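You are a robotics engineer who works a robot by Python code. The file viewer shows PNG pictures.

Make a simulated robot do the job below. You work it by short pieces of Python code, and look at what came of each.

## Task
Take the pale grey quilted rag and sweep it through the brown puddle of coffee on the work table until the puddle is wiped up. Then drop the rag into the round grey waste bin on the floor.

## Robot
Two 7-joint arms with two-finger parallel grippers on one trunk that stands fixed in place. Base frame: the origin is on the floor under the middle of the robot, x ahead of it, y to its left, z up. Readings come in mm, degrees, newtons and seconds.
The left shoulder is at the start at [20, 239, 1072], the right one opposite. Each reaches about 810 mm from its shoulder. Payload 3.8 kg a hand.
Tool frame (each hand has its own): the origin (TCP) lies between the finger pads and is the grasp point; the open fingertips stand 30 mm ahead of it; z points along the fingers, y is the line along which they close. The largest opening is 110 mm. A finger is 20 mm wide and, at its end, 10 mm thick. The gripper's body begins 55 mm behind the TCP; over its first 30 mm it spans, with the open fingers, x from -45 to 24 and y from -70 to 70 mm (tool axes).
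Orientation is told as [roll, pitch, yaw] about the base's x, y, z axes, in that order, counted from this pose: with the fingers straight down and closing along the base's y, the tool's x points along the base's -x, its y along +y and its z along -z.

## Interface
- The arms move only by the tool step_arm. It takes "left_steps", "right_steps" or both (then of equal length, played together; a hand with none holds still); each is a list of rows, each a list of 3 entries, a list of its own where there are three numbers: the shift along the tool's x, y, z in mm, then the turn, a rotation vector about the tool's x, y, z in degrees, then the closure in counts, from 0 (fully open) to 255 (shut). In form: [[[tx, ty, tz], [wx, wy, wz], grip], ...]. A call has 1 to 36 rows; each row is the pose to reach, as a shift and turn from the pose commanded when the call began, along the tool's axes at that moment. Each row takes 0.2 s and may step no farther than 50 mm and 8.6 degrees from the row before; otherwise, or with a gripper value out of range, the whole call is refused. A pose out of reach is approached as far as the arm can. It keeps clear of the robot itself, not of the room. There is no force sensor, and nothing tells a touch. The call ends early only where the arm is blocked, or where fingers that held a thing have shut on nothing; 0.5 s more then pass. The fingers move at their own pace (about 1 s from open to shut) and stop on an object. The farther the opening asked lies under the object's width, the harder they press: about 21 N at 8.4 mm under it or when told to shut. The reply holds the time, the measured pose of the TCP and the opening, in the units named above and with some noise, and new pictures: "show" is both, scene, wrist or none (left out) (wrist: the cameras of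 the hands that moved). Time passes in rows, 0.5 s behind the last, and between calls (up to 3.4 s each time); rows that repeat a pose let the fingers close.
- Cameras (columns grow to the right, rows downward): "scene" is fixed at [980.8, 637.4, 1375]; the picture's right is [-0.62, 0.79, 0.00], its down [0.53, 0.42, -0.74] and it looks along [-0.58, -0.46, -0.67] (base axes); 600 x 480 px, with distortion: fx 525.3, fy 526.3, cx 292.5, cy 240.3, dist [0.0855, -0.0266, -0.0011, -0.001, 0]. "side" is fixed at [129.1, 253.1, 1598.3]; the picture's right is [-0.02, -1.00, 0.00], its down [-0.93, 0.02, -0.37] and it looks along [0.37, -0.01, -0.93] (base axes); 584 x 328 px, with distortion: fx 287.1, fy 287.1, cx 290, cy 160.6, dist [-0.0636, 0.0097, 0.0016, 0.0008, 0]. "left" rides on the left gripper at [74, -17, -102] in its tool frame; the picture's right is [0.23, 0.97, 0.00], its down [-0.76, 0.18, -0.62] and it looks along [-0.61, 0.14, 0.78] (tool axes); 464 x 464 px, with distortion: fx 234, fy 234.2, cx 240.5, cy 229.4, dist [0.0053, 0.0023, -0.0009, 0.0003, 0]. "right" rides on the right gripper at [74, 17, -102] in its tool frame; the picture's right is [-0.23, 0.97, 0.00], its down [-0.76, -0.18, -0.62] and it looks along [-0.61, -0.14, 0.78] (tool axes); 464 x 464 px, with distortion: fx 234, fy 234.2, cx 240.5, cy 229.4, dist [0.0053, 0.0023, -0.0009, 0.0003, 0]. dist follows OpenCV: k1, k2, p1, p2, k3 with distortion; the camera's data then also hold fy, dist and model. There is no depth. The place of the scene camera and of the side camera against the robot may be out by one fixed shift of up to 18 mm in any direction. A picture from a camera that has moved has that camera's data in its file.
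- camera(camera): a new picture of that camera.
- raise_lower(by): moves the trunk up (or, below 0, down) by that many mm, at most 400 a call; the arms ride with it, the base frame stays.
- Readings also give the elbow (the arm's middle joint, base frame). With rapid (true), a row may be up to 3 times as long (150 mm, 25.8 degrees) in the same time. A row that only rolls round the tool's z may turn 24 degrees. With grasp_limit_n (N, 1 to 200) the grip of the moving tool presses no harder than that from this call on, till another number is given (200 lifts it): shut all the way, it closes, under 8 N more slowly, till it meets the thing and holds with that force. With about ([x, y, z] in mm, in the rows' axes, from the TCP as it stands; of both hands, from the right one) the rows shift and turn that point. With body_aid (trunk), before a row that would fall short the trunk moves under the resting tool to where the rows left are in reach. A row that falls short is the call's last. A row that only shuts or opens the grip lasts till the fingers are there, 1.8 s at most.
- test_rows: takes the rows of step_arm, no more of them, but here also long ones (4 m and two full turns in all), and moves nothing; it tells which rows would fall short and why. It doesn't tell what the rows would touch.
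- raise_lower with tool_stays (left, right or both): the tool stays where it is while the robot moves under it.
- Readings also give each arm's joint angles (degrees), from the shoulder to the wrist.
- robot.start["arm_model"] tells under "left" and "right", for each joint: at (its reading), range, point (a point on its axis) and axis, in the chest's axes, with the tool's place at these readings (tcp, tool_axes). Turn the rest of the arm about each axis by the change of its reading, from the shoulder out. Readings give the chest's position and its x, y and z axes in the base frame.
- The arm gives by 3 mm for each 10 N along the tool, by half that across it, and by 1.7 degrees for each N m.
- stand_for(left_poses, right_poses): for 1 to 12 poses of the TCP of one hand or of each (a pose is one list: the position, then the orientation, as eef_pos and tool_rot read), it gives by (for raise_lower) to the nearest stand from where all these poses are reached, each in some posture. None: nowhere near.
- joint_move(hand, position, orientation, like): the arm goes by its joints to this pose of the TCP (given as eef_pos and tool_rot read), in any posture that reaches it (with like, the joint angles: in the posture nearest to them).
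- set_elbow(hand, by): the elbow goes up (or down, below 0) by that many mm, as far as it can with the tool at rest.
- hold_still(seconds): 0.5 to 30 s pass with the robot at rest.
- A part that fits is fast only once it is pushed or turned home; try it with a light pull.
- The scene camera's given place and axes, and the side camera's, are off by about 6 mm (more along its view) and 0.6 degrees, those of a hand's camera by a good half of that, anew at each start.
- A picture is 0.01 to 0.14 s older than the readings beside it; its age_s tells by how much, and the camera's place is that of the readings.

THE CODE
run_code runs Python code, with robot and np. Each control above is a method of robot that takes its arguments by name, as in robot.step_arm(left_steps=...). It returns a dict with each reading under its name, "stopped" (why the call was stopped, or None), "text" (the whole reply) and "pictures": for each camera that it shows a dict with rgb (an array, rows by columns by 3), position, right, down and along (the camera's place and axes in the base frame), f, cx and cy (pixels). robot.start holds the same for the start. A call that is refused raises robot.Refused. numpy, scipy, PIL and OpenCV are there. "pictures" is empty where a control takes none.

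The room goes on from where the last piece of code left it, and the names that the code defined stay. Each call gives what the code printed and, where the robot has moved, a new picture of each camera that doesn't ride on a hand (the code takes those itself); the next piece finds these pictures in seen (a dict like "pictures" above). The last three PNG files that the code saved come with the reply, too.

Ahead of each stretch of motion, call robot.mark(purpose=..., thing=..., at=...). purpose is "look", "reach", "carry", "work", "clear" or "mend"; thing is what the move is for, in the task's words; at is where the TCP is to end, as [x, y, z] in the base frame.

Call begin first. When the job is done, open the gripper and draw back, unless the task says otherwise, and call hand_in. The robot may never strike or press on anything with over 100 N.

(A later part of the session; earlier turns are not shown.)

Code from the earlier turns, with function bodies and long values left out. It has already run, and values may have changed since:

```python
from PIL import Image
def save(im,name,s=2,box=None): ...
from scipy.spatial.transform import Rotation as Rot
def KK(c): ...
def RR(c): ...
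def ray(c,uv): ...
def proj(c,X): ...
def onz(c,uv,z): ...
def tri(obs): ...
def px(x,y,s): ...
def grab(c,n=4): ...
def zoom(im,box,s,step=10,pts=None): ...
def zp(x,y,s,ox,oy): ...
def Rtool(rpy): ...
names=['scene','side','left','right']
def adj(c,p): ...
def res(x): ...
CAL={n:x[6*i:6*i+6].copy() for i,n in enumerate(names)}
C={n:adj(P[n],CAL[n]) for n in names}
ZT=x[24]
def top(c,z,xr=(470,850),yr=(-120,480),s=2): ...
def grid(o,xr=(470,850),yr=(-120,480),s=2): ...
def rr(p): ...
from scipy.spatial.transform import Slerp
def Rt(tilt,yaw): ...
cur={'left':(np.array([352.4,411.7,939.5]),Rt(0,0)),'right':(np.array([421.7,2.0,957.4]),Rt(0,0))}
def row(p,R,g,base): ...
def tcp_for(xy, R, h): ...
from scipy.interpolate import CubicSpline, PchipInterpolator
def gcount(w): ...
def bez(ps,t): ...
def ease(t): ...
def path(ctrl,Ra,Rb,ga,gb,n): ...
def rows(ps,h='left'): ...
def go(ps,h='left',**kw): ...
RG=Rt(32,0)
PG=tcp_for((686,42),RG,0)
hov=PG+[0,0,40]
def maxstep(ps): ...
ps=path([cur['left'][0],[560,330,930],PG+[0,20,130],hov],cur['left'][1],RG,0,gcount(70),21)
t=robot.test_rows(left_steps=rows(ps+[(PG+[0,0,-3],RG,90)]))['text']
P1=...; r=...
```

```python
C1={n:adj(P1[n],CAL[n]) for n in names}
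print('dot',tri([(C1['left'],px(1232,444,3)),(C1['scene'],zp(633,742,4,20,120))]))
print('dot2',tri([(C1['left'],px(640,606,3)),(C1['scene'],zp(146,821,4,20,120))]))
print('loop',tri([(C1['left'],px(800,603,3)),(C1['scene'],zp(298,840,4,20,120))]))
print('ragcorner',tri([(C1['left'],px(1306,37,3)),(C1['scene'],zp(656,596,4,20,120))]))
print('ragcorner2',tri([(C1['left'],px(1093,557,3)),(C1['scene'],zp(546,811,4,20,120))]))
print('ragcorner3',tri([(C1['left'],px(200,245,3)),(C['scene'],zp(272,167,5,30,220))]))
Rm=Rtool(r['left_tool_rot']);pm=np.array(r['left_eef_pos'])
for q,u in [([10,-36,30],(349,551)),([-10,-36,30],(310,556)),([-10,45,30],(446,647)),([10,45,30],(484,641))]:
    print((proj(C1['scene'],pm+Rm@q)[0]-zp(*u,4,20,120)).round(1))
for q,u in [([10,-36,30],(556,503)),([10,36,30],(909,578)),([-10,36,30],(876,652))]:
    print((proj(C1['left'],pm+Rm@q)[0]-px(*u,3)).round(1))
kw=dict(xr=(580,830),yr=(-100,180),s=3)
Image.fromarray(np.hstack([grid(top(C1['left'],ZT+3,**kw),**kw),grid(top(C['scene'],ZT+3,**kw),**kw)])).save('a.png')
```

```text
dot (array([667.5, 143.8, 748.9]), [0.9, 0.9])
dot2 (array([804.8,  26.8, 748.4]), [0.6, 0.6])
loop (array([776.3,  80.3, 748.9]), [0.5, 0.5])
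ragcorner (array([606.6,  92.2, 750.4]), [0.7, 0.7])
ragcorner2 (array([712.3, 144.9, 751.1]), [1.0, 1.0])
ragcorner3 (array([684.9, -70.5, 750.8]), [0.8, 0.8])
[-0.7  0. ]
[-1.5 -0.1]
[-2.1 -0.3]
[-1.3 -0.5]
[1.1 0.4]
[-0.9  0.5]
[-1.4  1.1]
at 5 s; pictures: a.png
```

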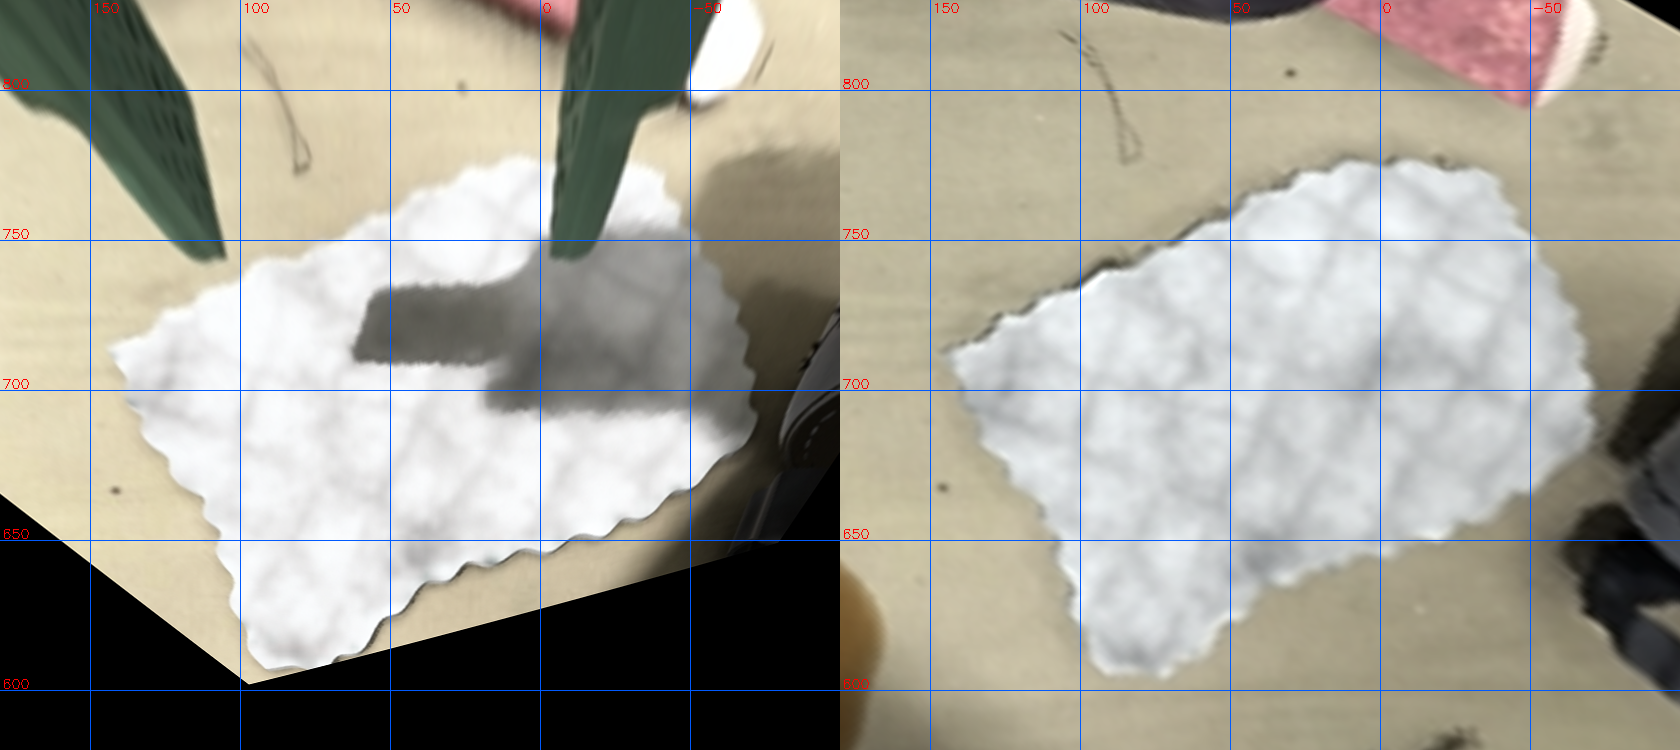

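```python
g70=gcount(70)
robot.mark(purpose='reach',thing='pale grey quilted rag',at=PG.round().tolist())
r=go(path([cur['left'][0],PG+[0,0,0.5]],RG,RG,g70,g70,6))
def look(box=(20,180,340,380)):
    global P1,C1
    P1={c:grab(c,2) for c in names};C1={n:adj(P1[n],CAL[n]) for n in names}
    save(P1['left']['rgb'],'a.png',3,(0,0,464,320));save(P1['scene']['rgb'],'b.png',4,box)
look()
```

```text
clock: 7.0
left_eef_pos: [679.9, 41.2, 784.0]
left_tool_rot: [0.1, -32.3, -0.1]
left_grip_width: 69.6
left_joint angles: [70.2, -2.2, -69.0, 37.7, 39.7, -61.9, 42.8]
left_elbow: [327.6, 200.1, 975.5]
right_eef_pos: [421.4, 3.4, 957.3]
right_tool_rot: [0.0, 0.0, 0.1]
right_grip_width: 110.0
right_joint angles: [88.6, 11.7, -75.0, 91.8, -90.9, 104.8, -100.2]
right_elbow: [345.4, -276.0, 1074.6]
left joints allow a turn about the tool's z of: [220.0, -140.0]
trunk travel left (down, up): [-169.0, 401.0]
chest position: [-1.0, 0.0, 1071.5]
chest axes: [[1.0, 0.0, 0.0004], [0.0, 1.0, 0.0001], [-0.0004, -0.0001, 1.0]]
aim [678.6  42.  779.1] stopped None
at 7 s; pictures: scene, side, a.png, b.png
```

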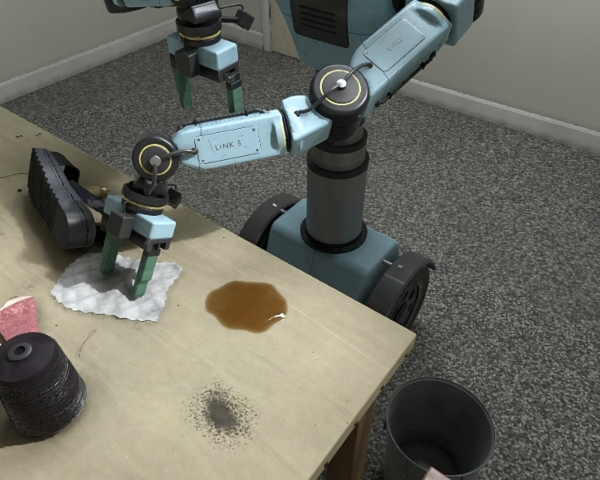

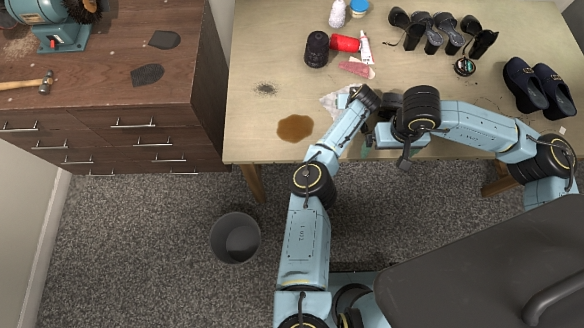

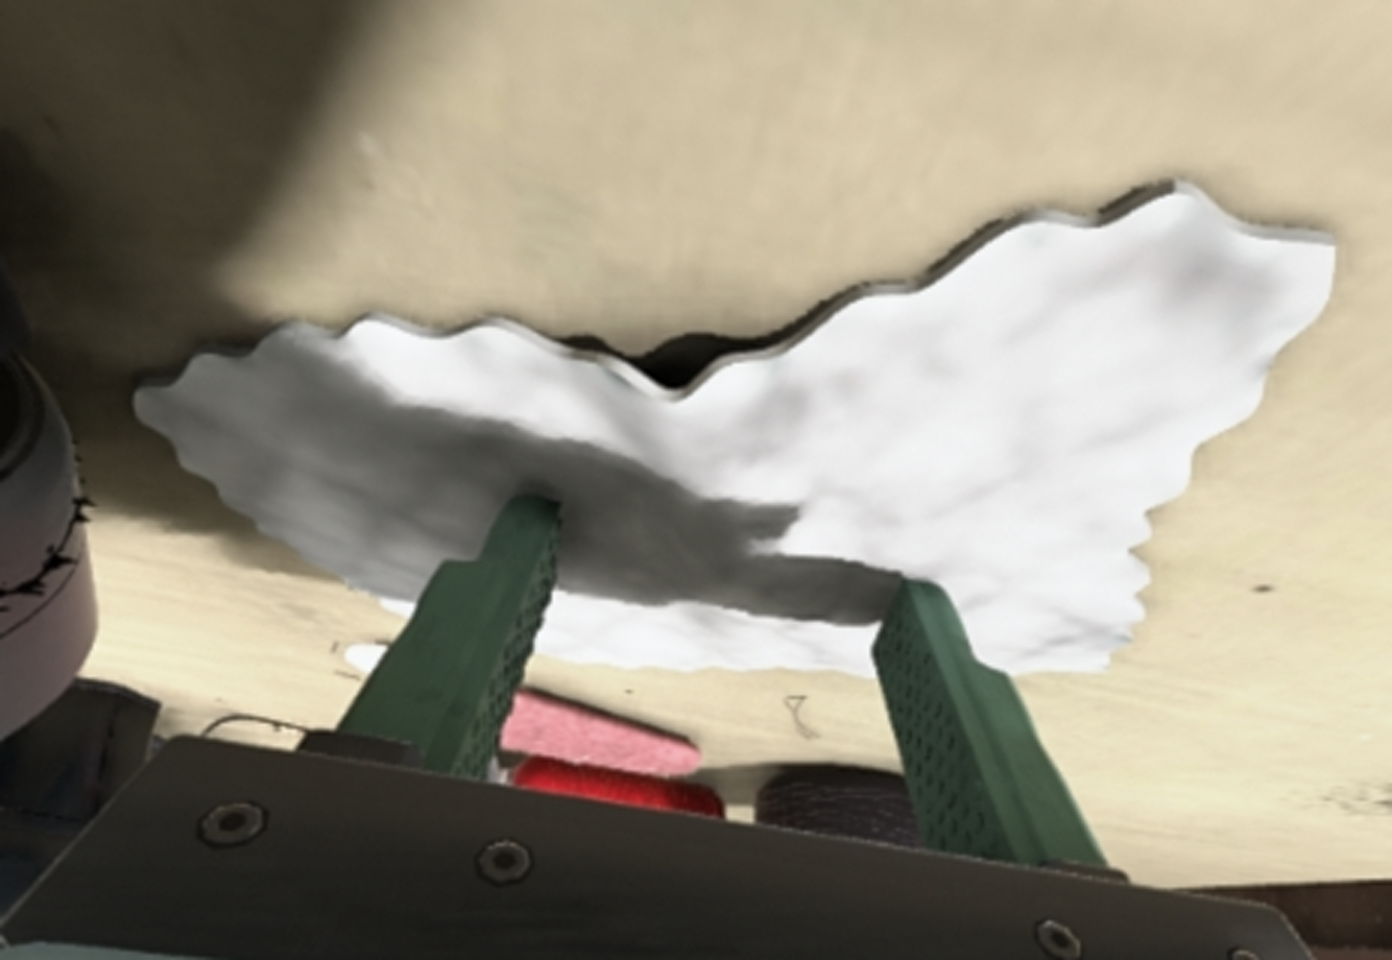

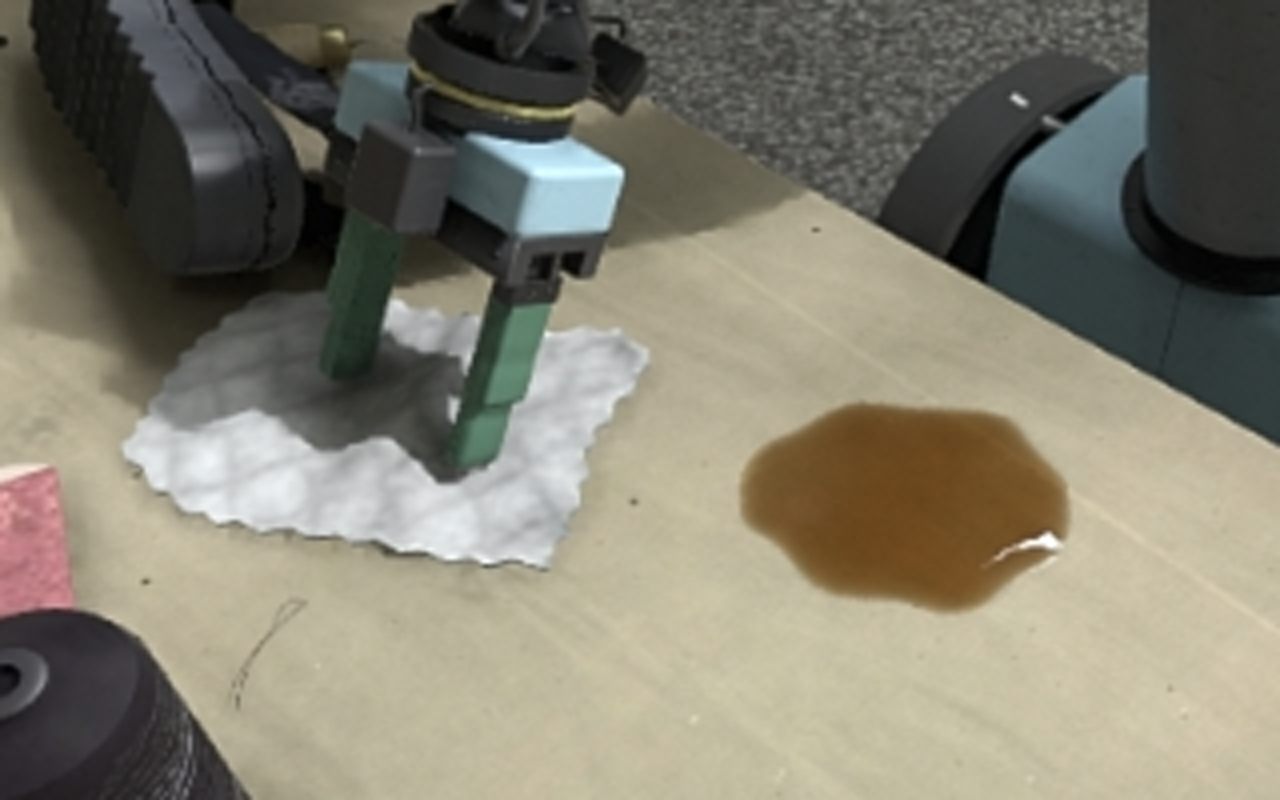

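```python
p=cur['left'][0]+[0,0,2.5]
robot.mark(purpose='reach',thing='pale grey quilted rag',at=p.round().tolist())
p0=cur['left'][0]
ps=[(p0+(p-p0)*min(1,i/2),RG,g70+(255-g70)*min(1,i/7)) for i in range(1,9)]
r=go(ps);look()
```

```text
clock: 14.9
left_eef_pos: [679.4, 42.8, 783.2]
left_tool_rot: [-0.2, -32.1, 0.0]
left_grip_width: 4.3
left_joint angles: [70.1, -1.8, -68.7, 38.2, 39.9, -62.0, 42.7]
left_elbow: [325.8, 201.6, 974.8]
right_eef_pos: [421.4, 3.5, 957.3]
right_tool_rot: [0.0, 0.0, 0.1]
right_grip_width: 110.0
right_joint angles: [88.7, 11.7, -75.0, 91.8, -90.9, 104.8, -100.2]
right_elbow: [345.4, -276.0, 1074.6]
left joints allow a turn about the tool's z of: [220.0, -140.0]
trunk travel left (down, up): [-169.0, 401.0]
chest position: [-1.0, 0.1, 1071.5]
chest axes: [[1.0, 0.0, 0.0004], [0.0, 1.0, 0.0], [-0.0004, 0.0, 1.0]]
aim [678.6  42.  781.6] stopped None
at 15 s; pictures: scene, side, a.png, b.png
```

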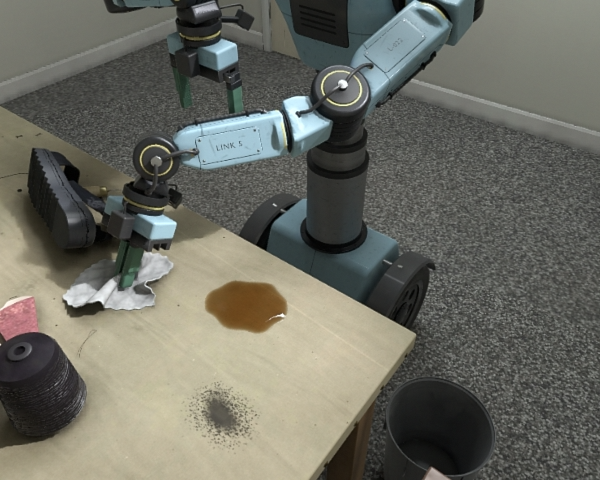

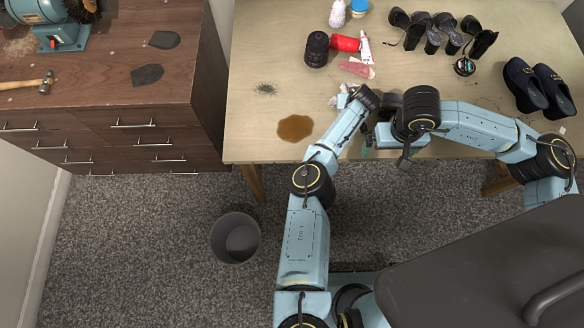

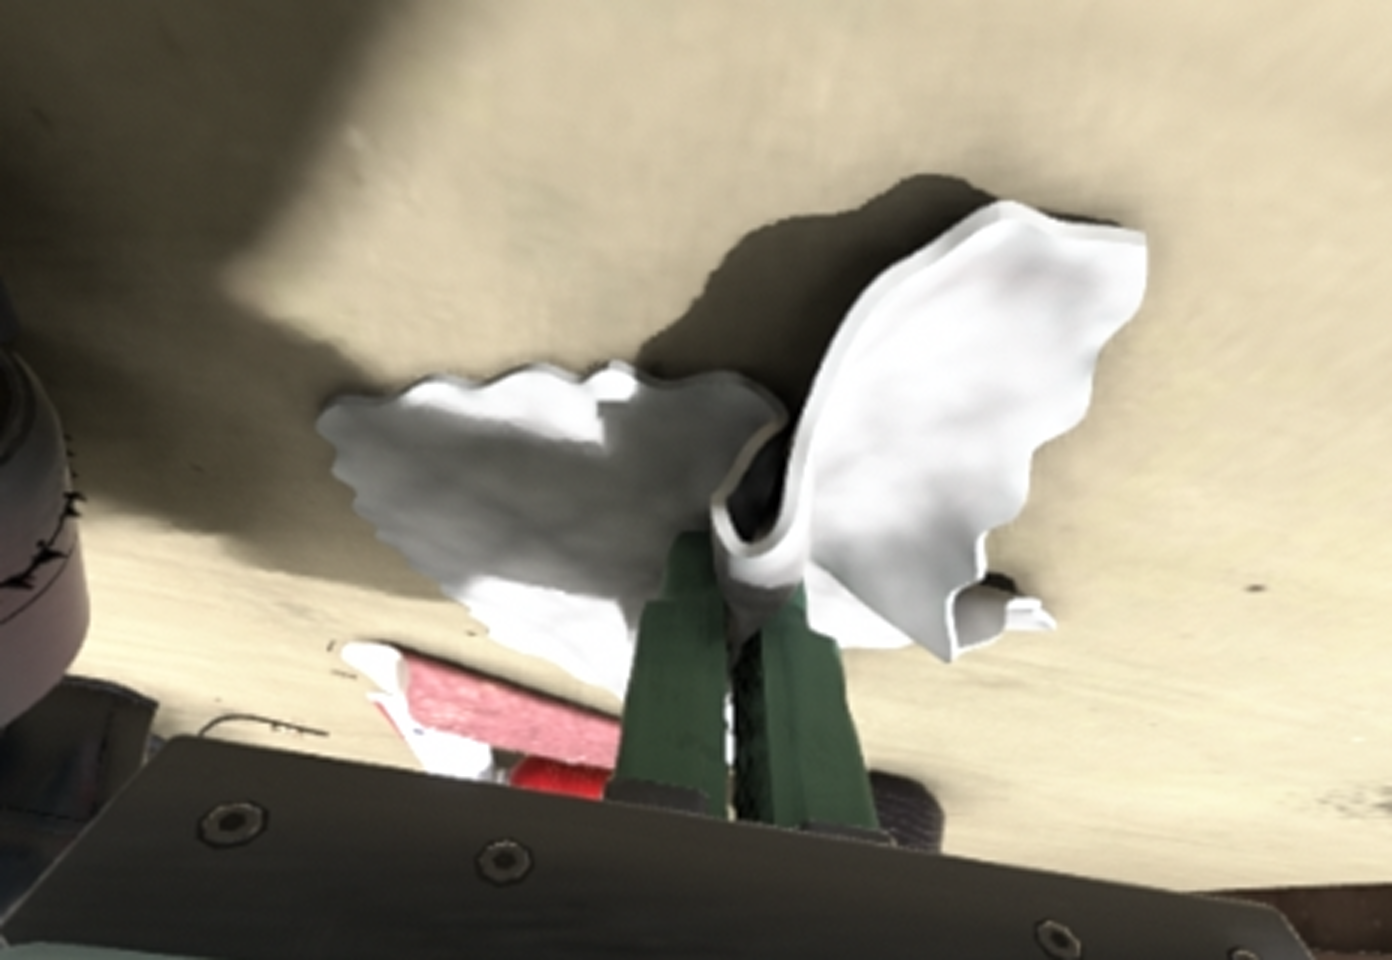

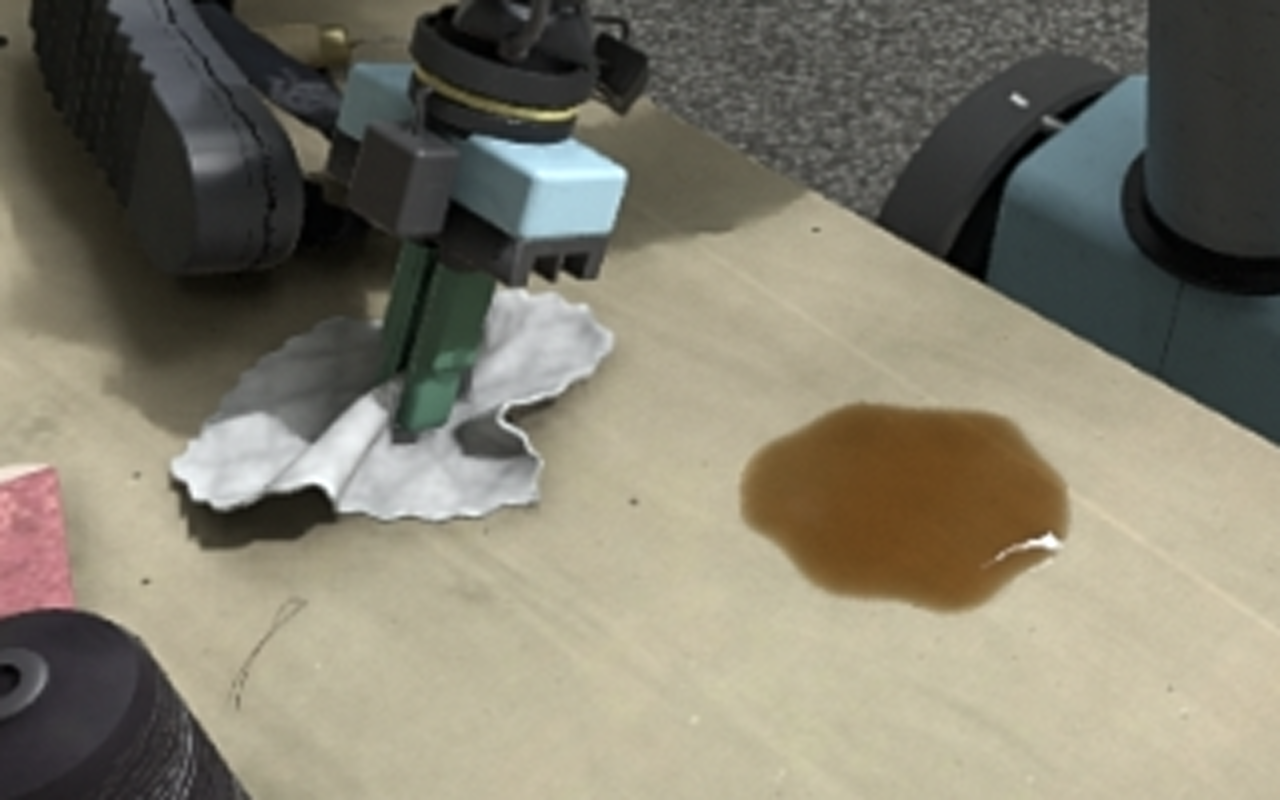

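```python
print('dresser corner',tri([(C['scene'],zp(905,998,6,280,300)),(C['side'],px(572,310,3))]))
ZW=782.3
a=cur['left'][0]
ps1=path([a,a+[-15,8,22],[600,65,ZW+18],[595,105,ZW]],RG,RG,255,255,8)
ps2=[]
n=22
for i in range(1,n+1):
    t=i/n;t=.7*t+.3*ease(t)
    ps2.append((np.array([595-9*t,105+255*t,ZW]),RG,255))
t=robot.test_rows(left_steps=rows(ps1+ps2))['text'];print(t,maxstep(ps1+ps2))
if t.startswith('every'):
    robot.mark(purpose='work',thing='brown puddle of coffee',at=ps2[-1][0].round().tolist())
    r=go(ps1+ps2);look((100,200,420,420))
```

```text
dresser corner (array([675.8, 579. , 792.4]), [1.6, 1.6])
every row is in reach 22.924126297859633
clock: 21.2
left_eef_pos: [585.3, 359.1, 782.8]
left_tool_rot: [-0.3, -32.2, 0.2]
left_grip_width: 4.4
left_joint angles: [57.7, 52.4, -64.3, 84.9, 54.2, -59.7, 33.7]
left_elbow: [210.5, 478.8, 968.8]
right_eef_pos: [421.4, 3.3, 957.4]
right_tool_rot: [0.0, 0.0, 0.1]
right_grip_width: 110.0
right_joint angles: [88.6, 11.7, -75.0, 91.8, -90.9, 104.7, -100.2]
right_elbow: [345.4, -276.0, 1074.6]
left joints allow a turn about the tool's z of: [220.0, -220.0]
trunk travel left (down, up): [-169.0, 401.0]
chest position: [-1.0, -0.1, 1071.9]
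chest axes: [[1.0, -0.0001, 0.0004], [0.0001, 1.0, 0.0002], [-0.0004, -0.0002, 1.0]]
aim [586.  360.  782.3] stopped None
at 21 s; pictures: scene, side, a.png, b.png
```

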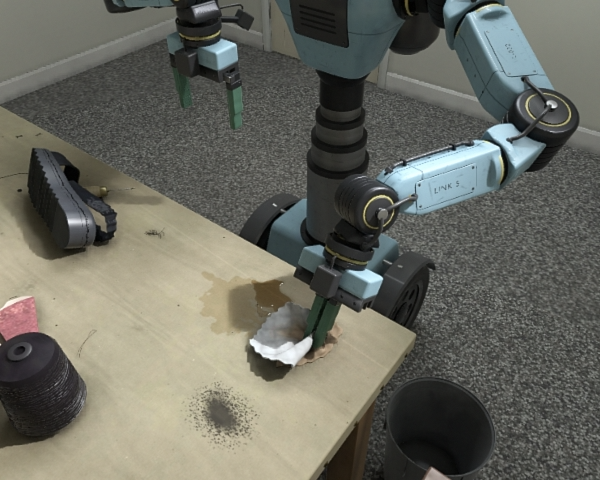

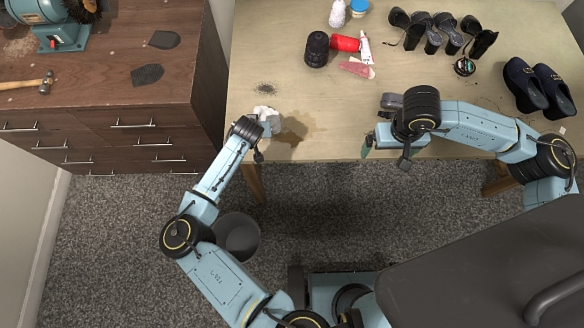

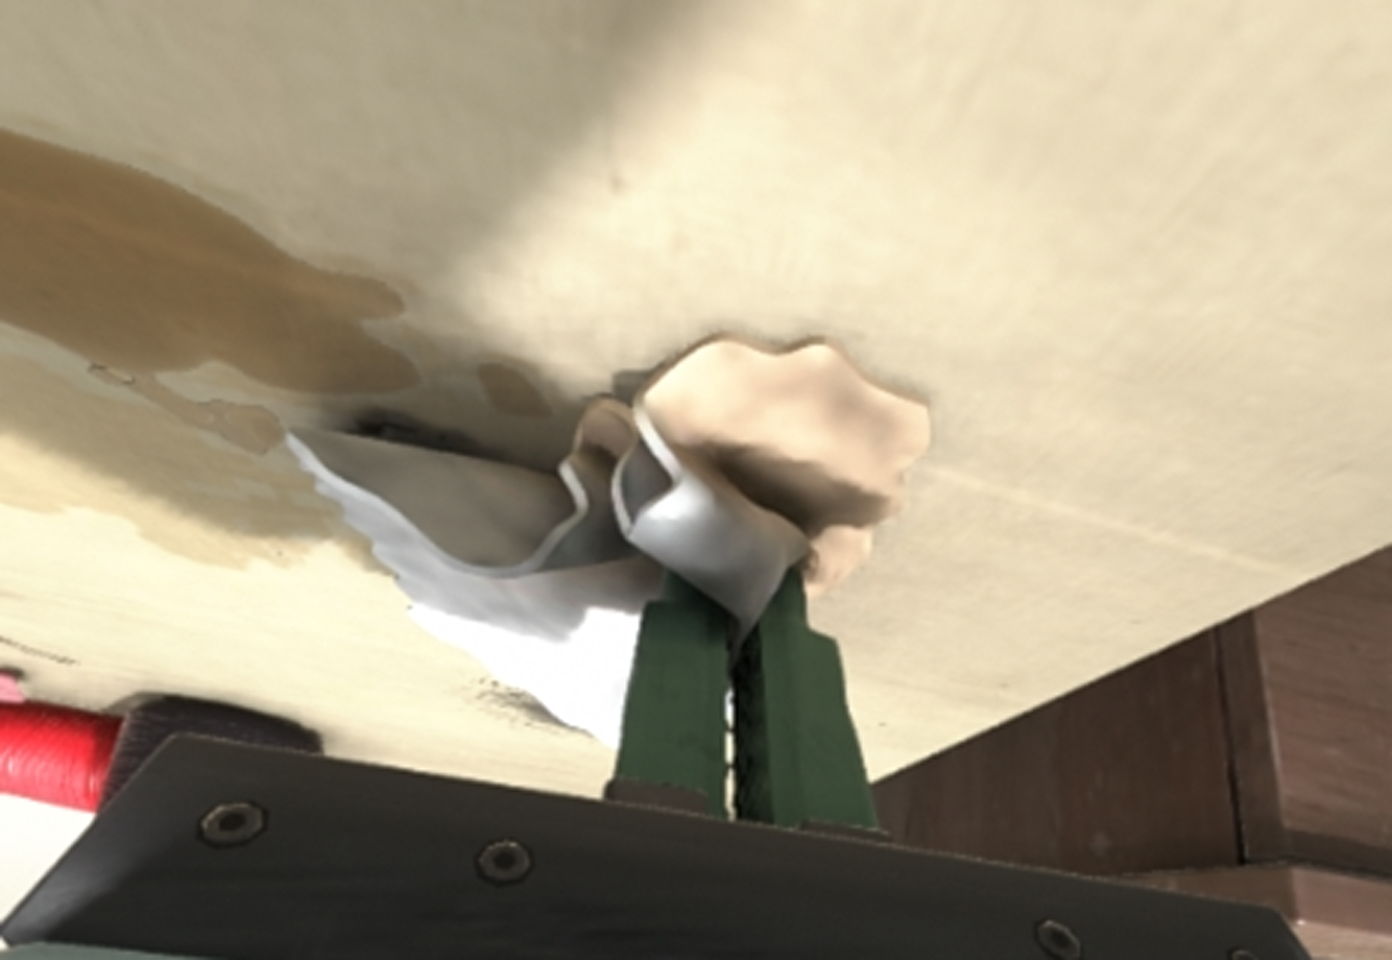

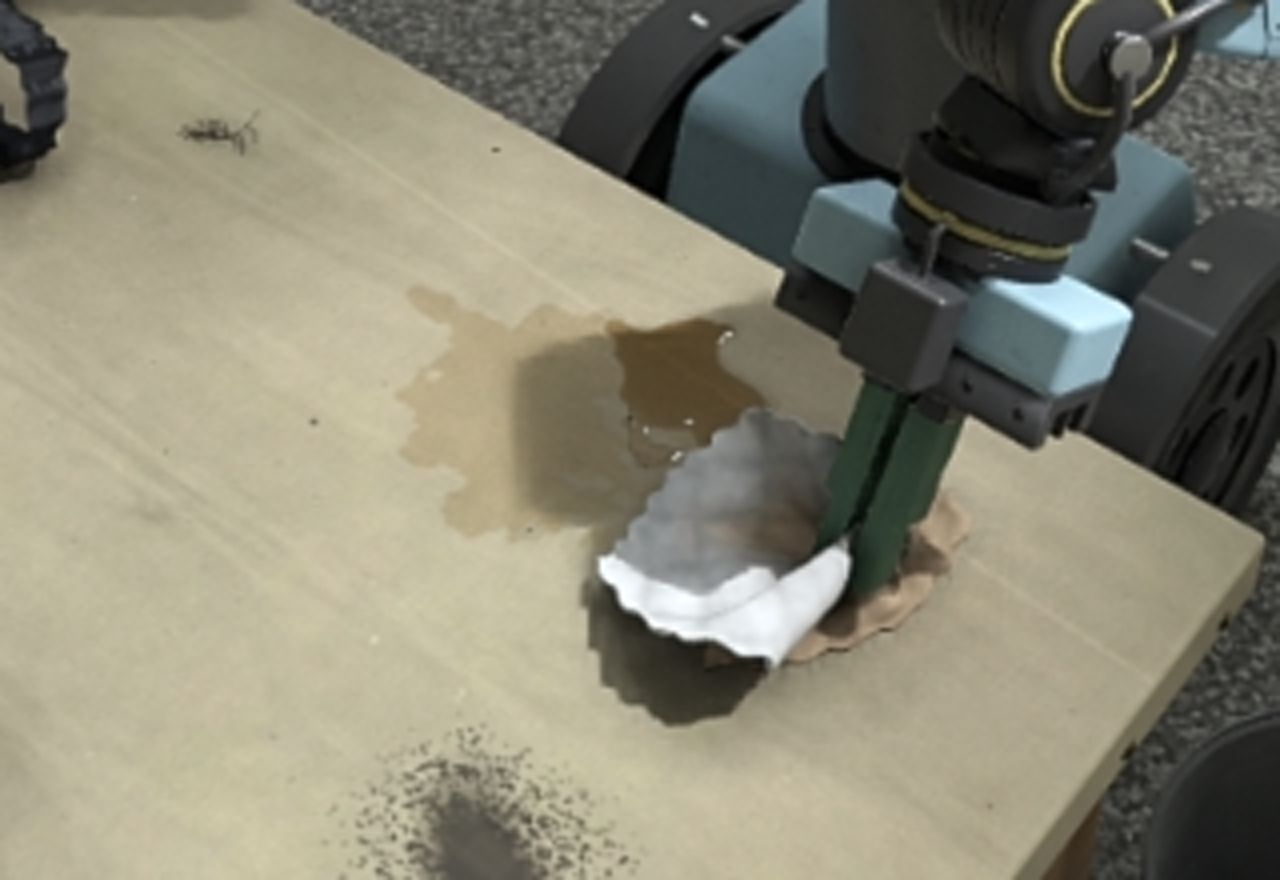

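```python
KW=dict(xr=(470,730),yr=(80,440),s=2.5)
def resid():
    A=top(C1['scene'],748.5,**KW);B=top(C1['side'],748.5,**KW);E=top(C1['right'],748.5,**KW);F=top(C1['left'],748.5,**KW)
    Image.fromarray(np.vstack([np.hstack([grid(A,**KW),grid(B,**KW)]),np.hstack([grid(E,**KW),grid(F,**KW)])])).save('c.png')
resid();save(P1['right']['rgb'],'a.png',6,(300,100,464,260))
```

```text
at 21 s; pictures: c.png, a.png
```

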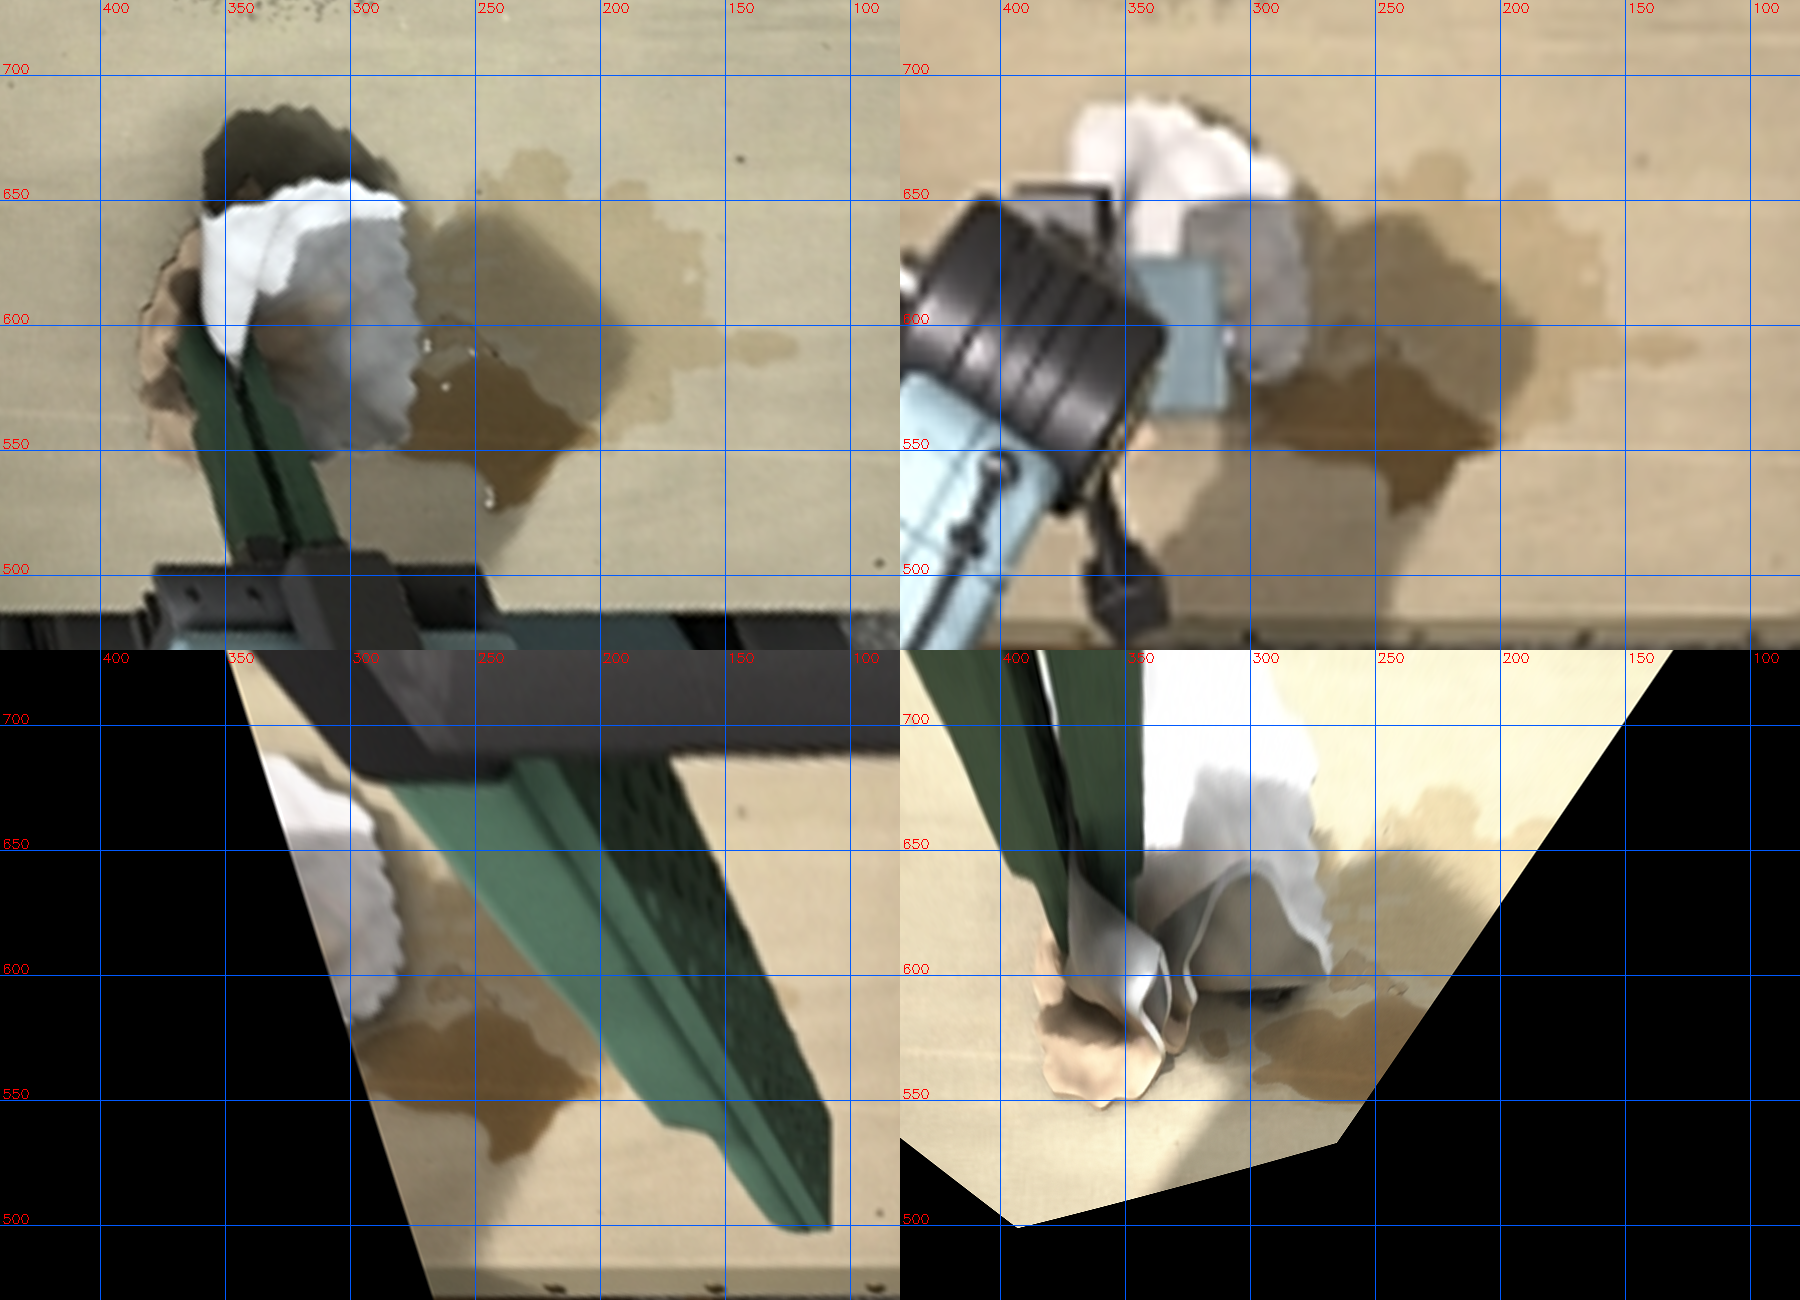

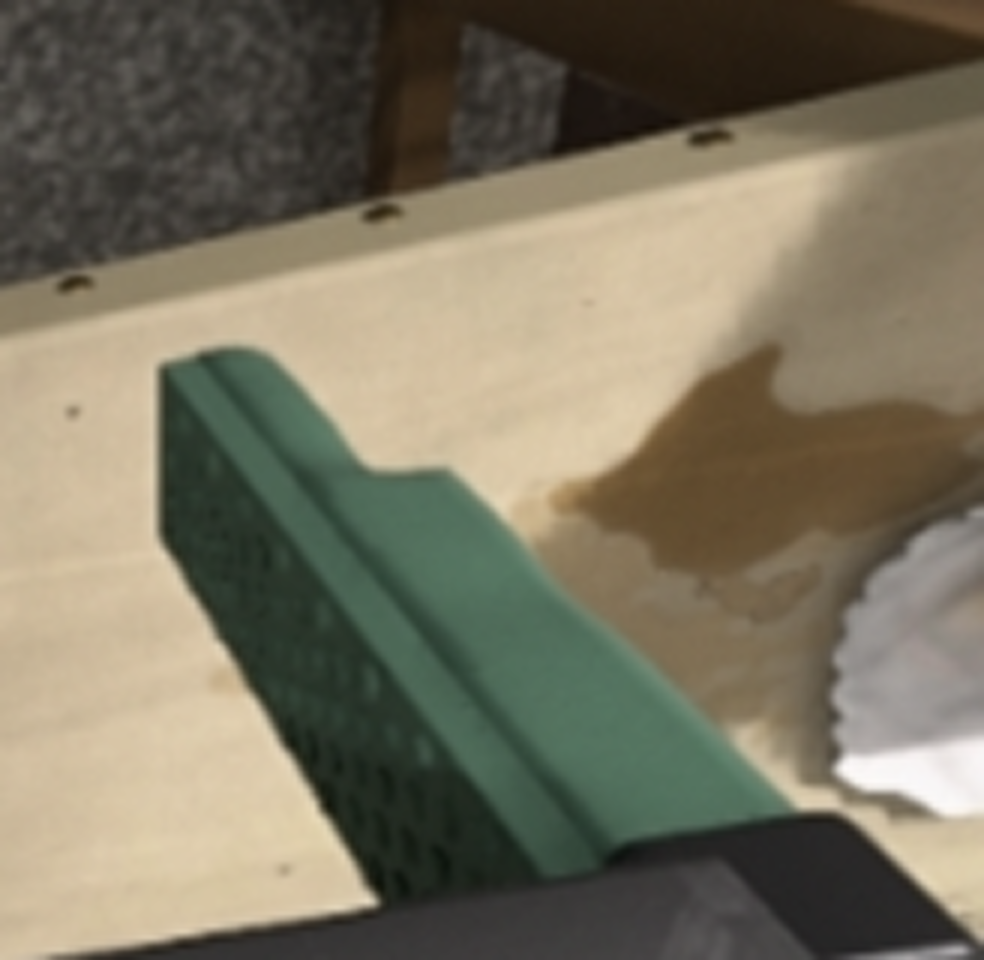

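```python
def wipe(way,step=12,R=None,z=None):
    R=RG if R is None else R;z=ZW if z is None else z
    W=np.array([cur['left'][0][:2]]+[list(w) for w in way],float)
    d=np.r_[0,np.cumsum(np.linalg.norm(np.diff(W,axis=0),axis=1))]
    Q=PchipInterpolator(d,W)(np.linspace(0,d[-1],1000));s=np.r_[0,np.cumsum(np.linalg.norm(np.diff(Q,axis=0),axis=1))]
    n=int(np.ceil(s[-1]/step))+1;v=np.ones(n);v[0]=v[-1]=.5;u=np.cumsum(v)/v.sum()*s[-1]
    return [(np.array([np.interp(k,s,Q[:,0]),np.interp(k,s,Q[:,1]),z]),R,255) for k in u]
ps=wipe([(556,350),(541,310),(538,230),(548,175),(575,135)],11)
t=robot.test_rows(left_steps=rows(ps))['text'];print(t,len(ps),maxstep(ps))
if t.startswith('every'):
    robot.mark(purpose='work',thing='brown puddle of coffee',at=ps[-1][0].round().tolist())
    r=go(ps);look((100,200,420,420));resid()
```

```text
every row is in reach 25 10.852083501931677
clock: 26.6
left_eef_pos: [574.9, 134.3, 782.8]
left_tool_rot: [0.0, -31.8, 0.1]
left_grip_width: 4.3
left_joint angles: [60.5, 27.9, -69.9, 89.1, 37.4, -76.6, 57.9]
left_elbow: [285.6, 368.1, 934.8]
right_eef_pos: [421.6, 3.5, 957.2]
right_tool_rot: [0.0, 0.0, 0.1]
right_grip_width: 110.0
right_joint angles: [88.6, 11.7, -75.1, 91.8, -91.0, 104.7, -100.2]
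right_elbow: [341.7, -275.0, 1072.9]
left joints allow a turn about the tool's z of: [270.0, -170.0]
trunk travel left (down, up): [-169.0, 401.0]
chest position: [0.3, -0.1, 1072.2]
chest axes: [[1.0, 0.0, 0.0], [0.0, 1.0, 0.0001], [0.0, -0.0001, 1.0]]
aim [575.  135.  782.3] stopped None
at 27 s; pictures: scene, side, a.png, b.png, c.png
```

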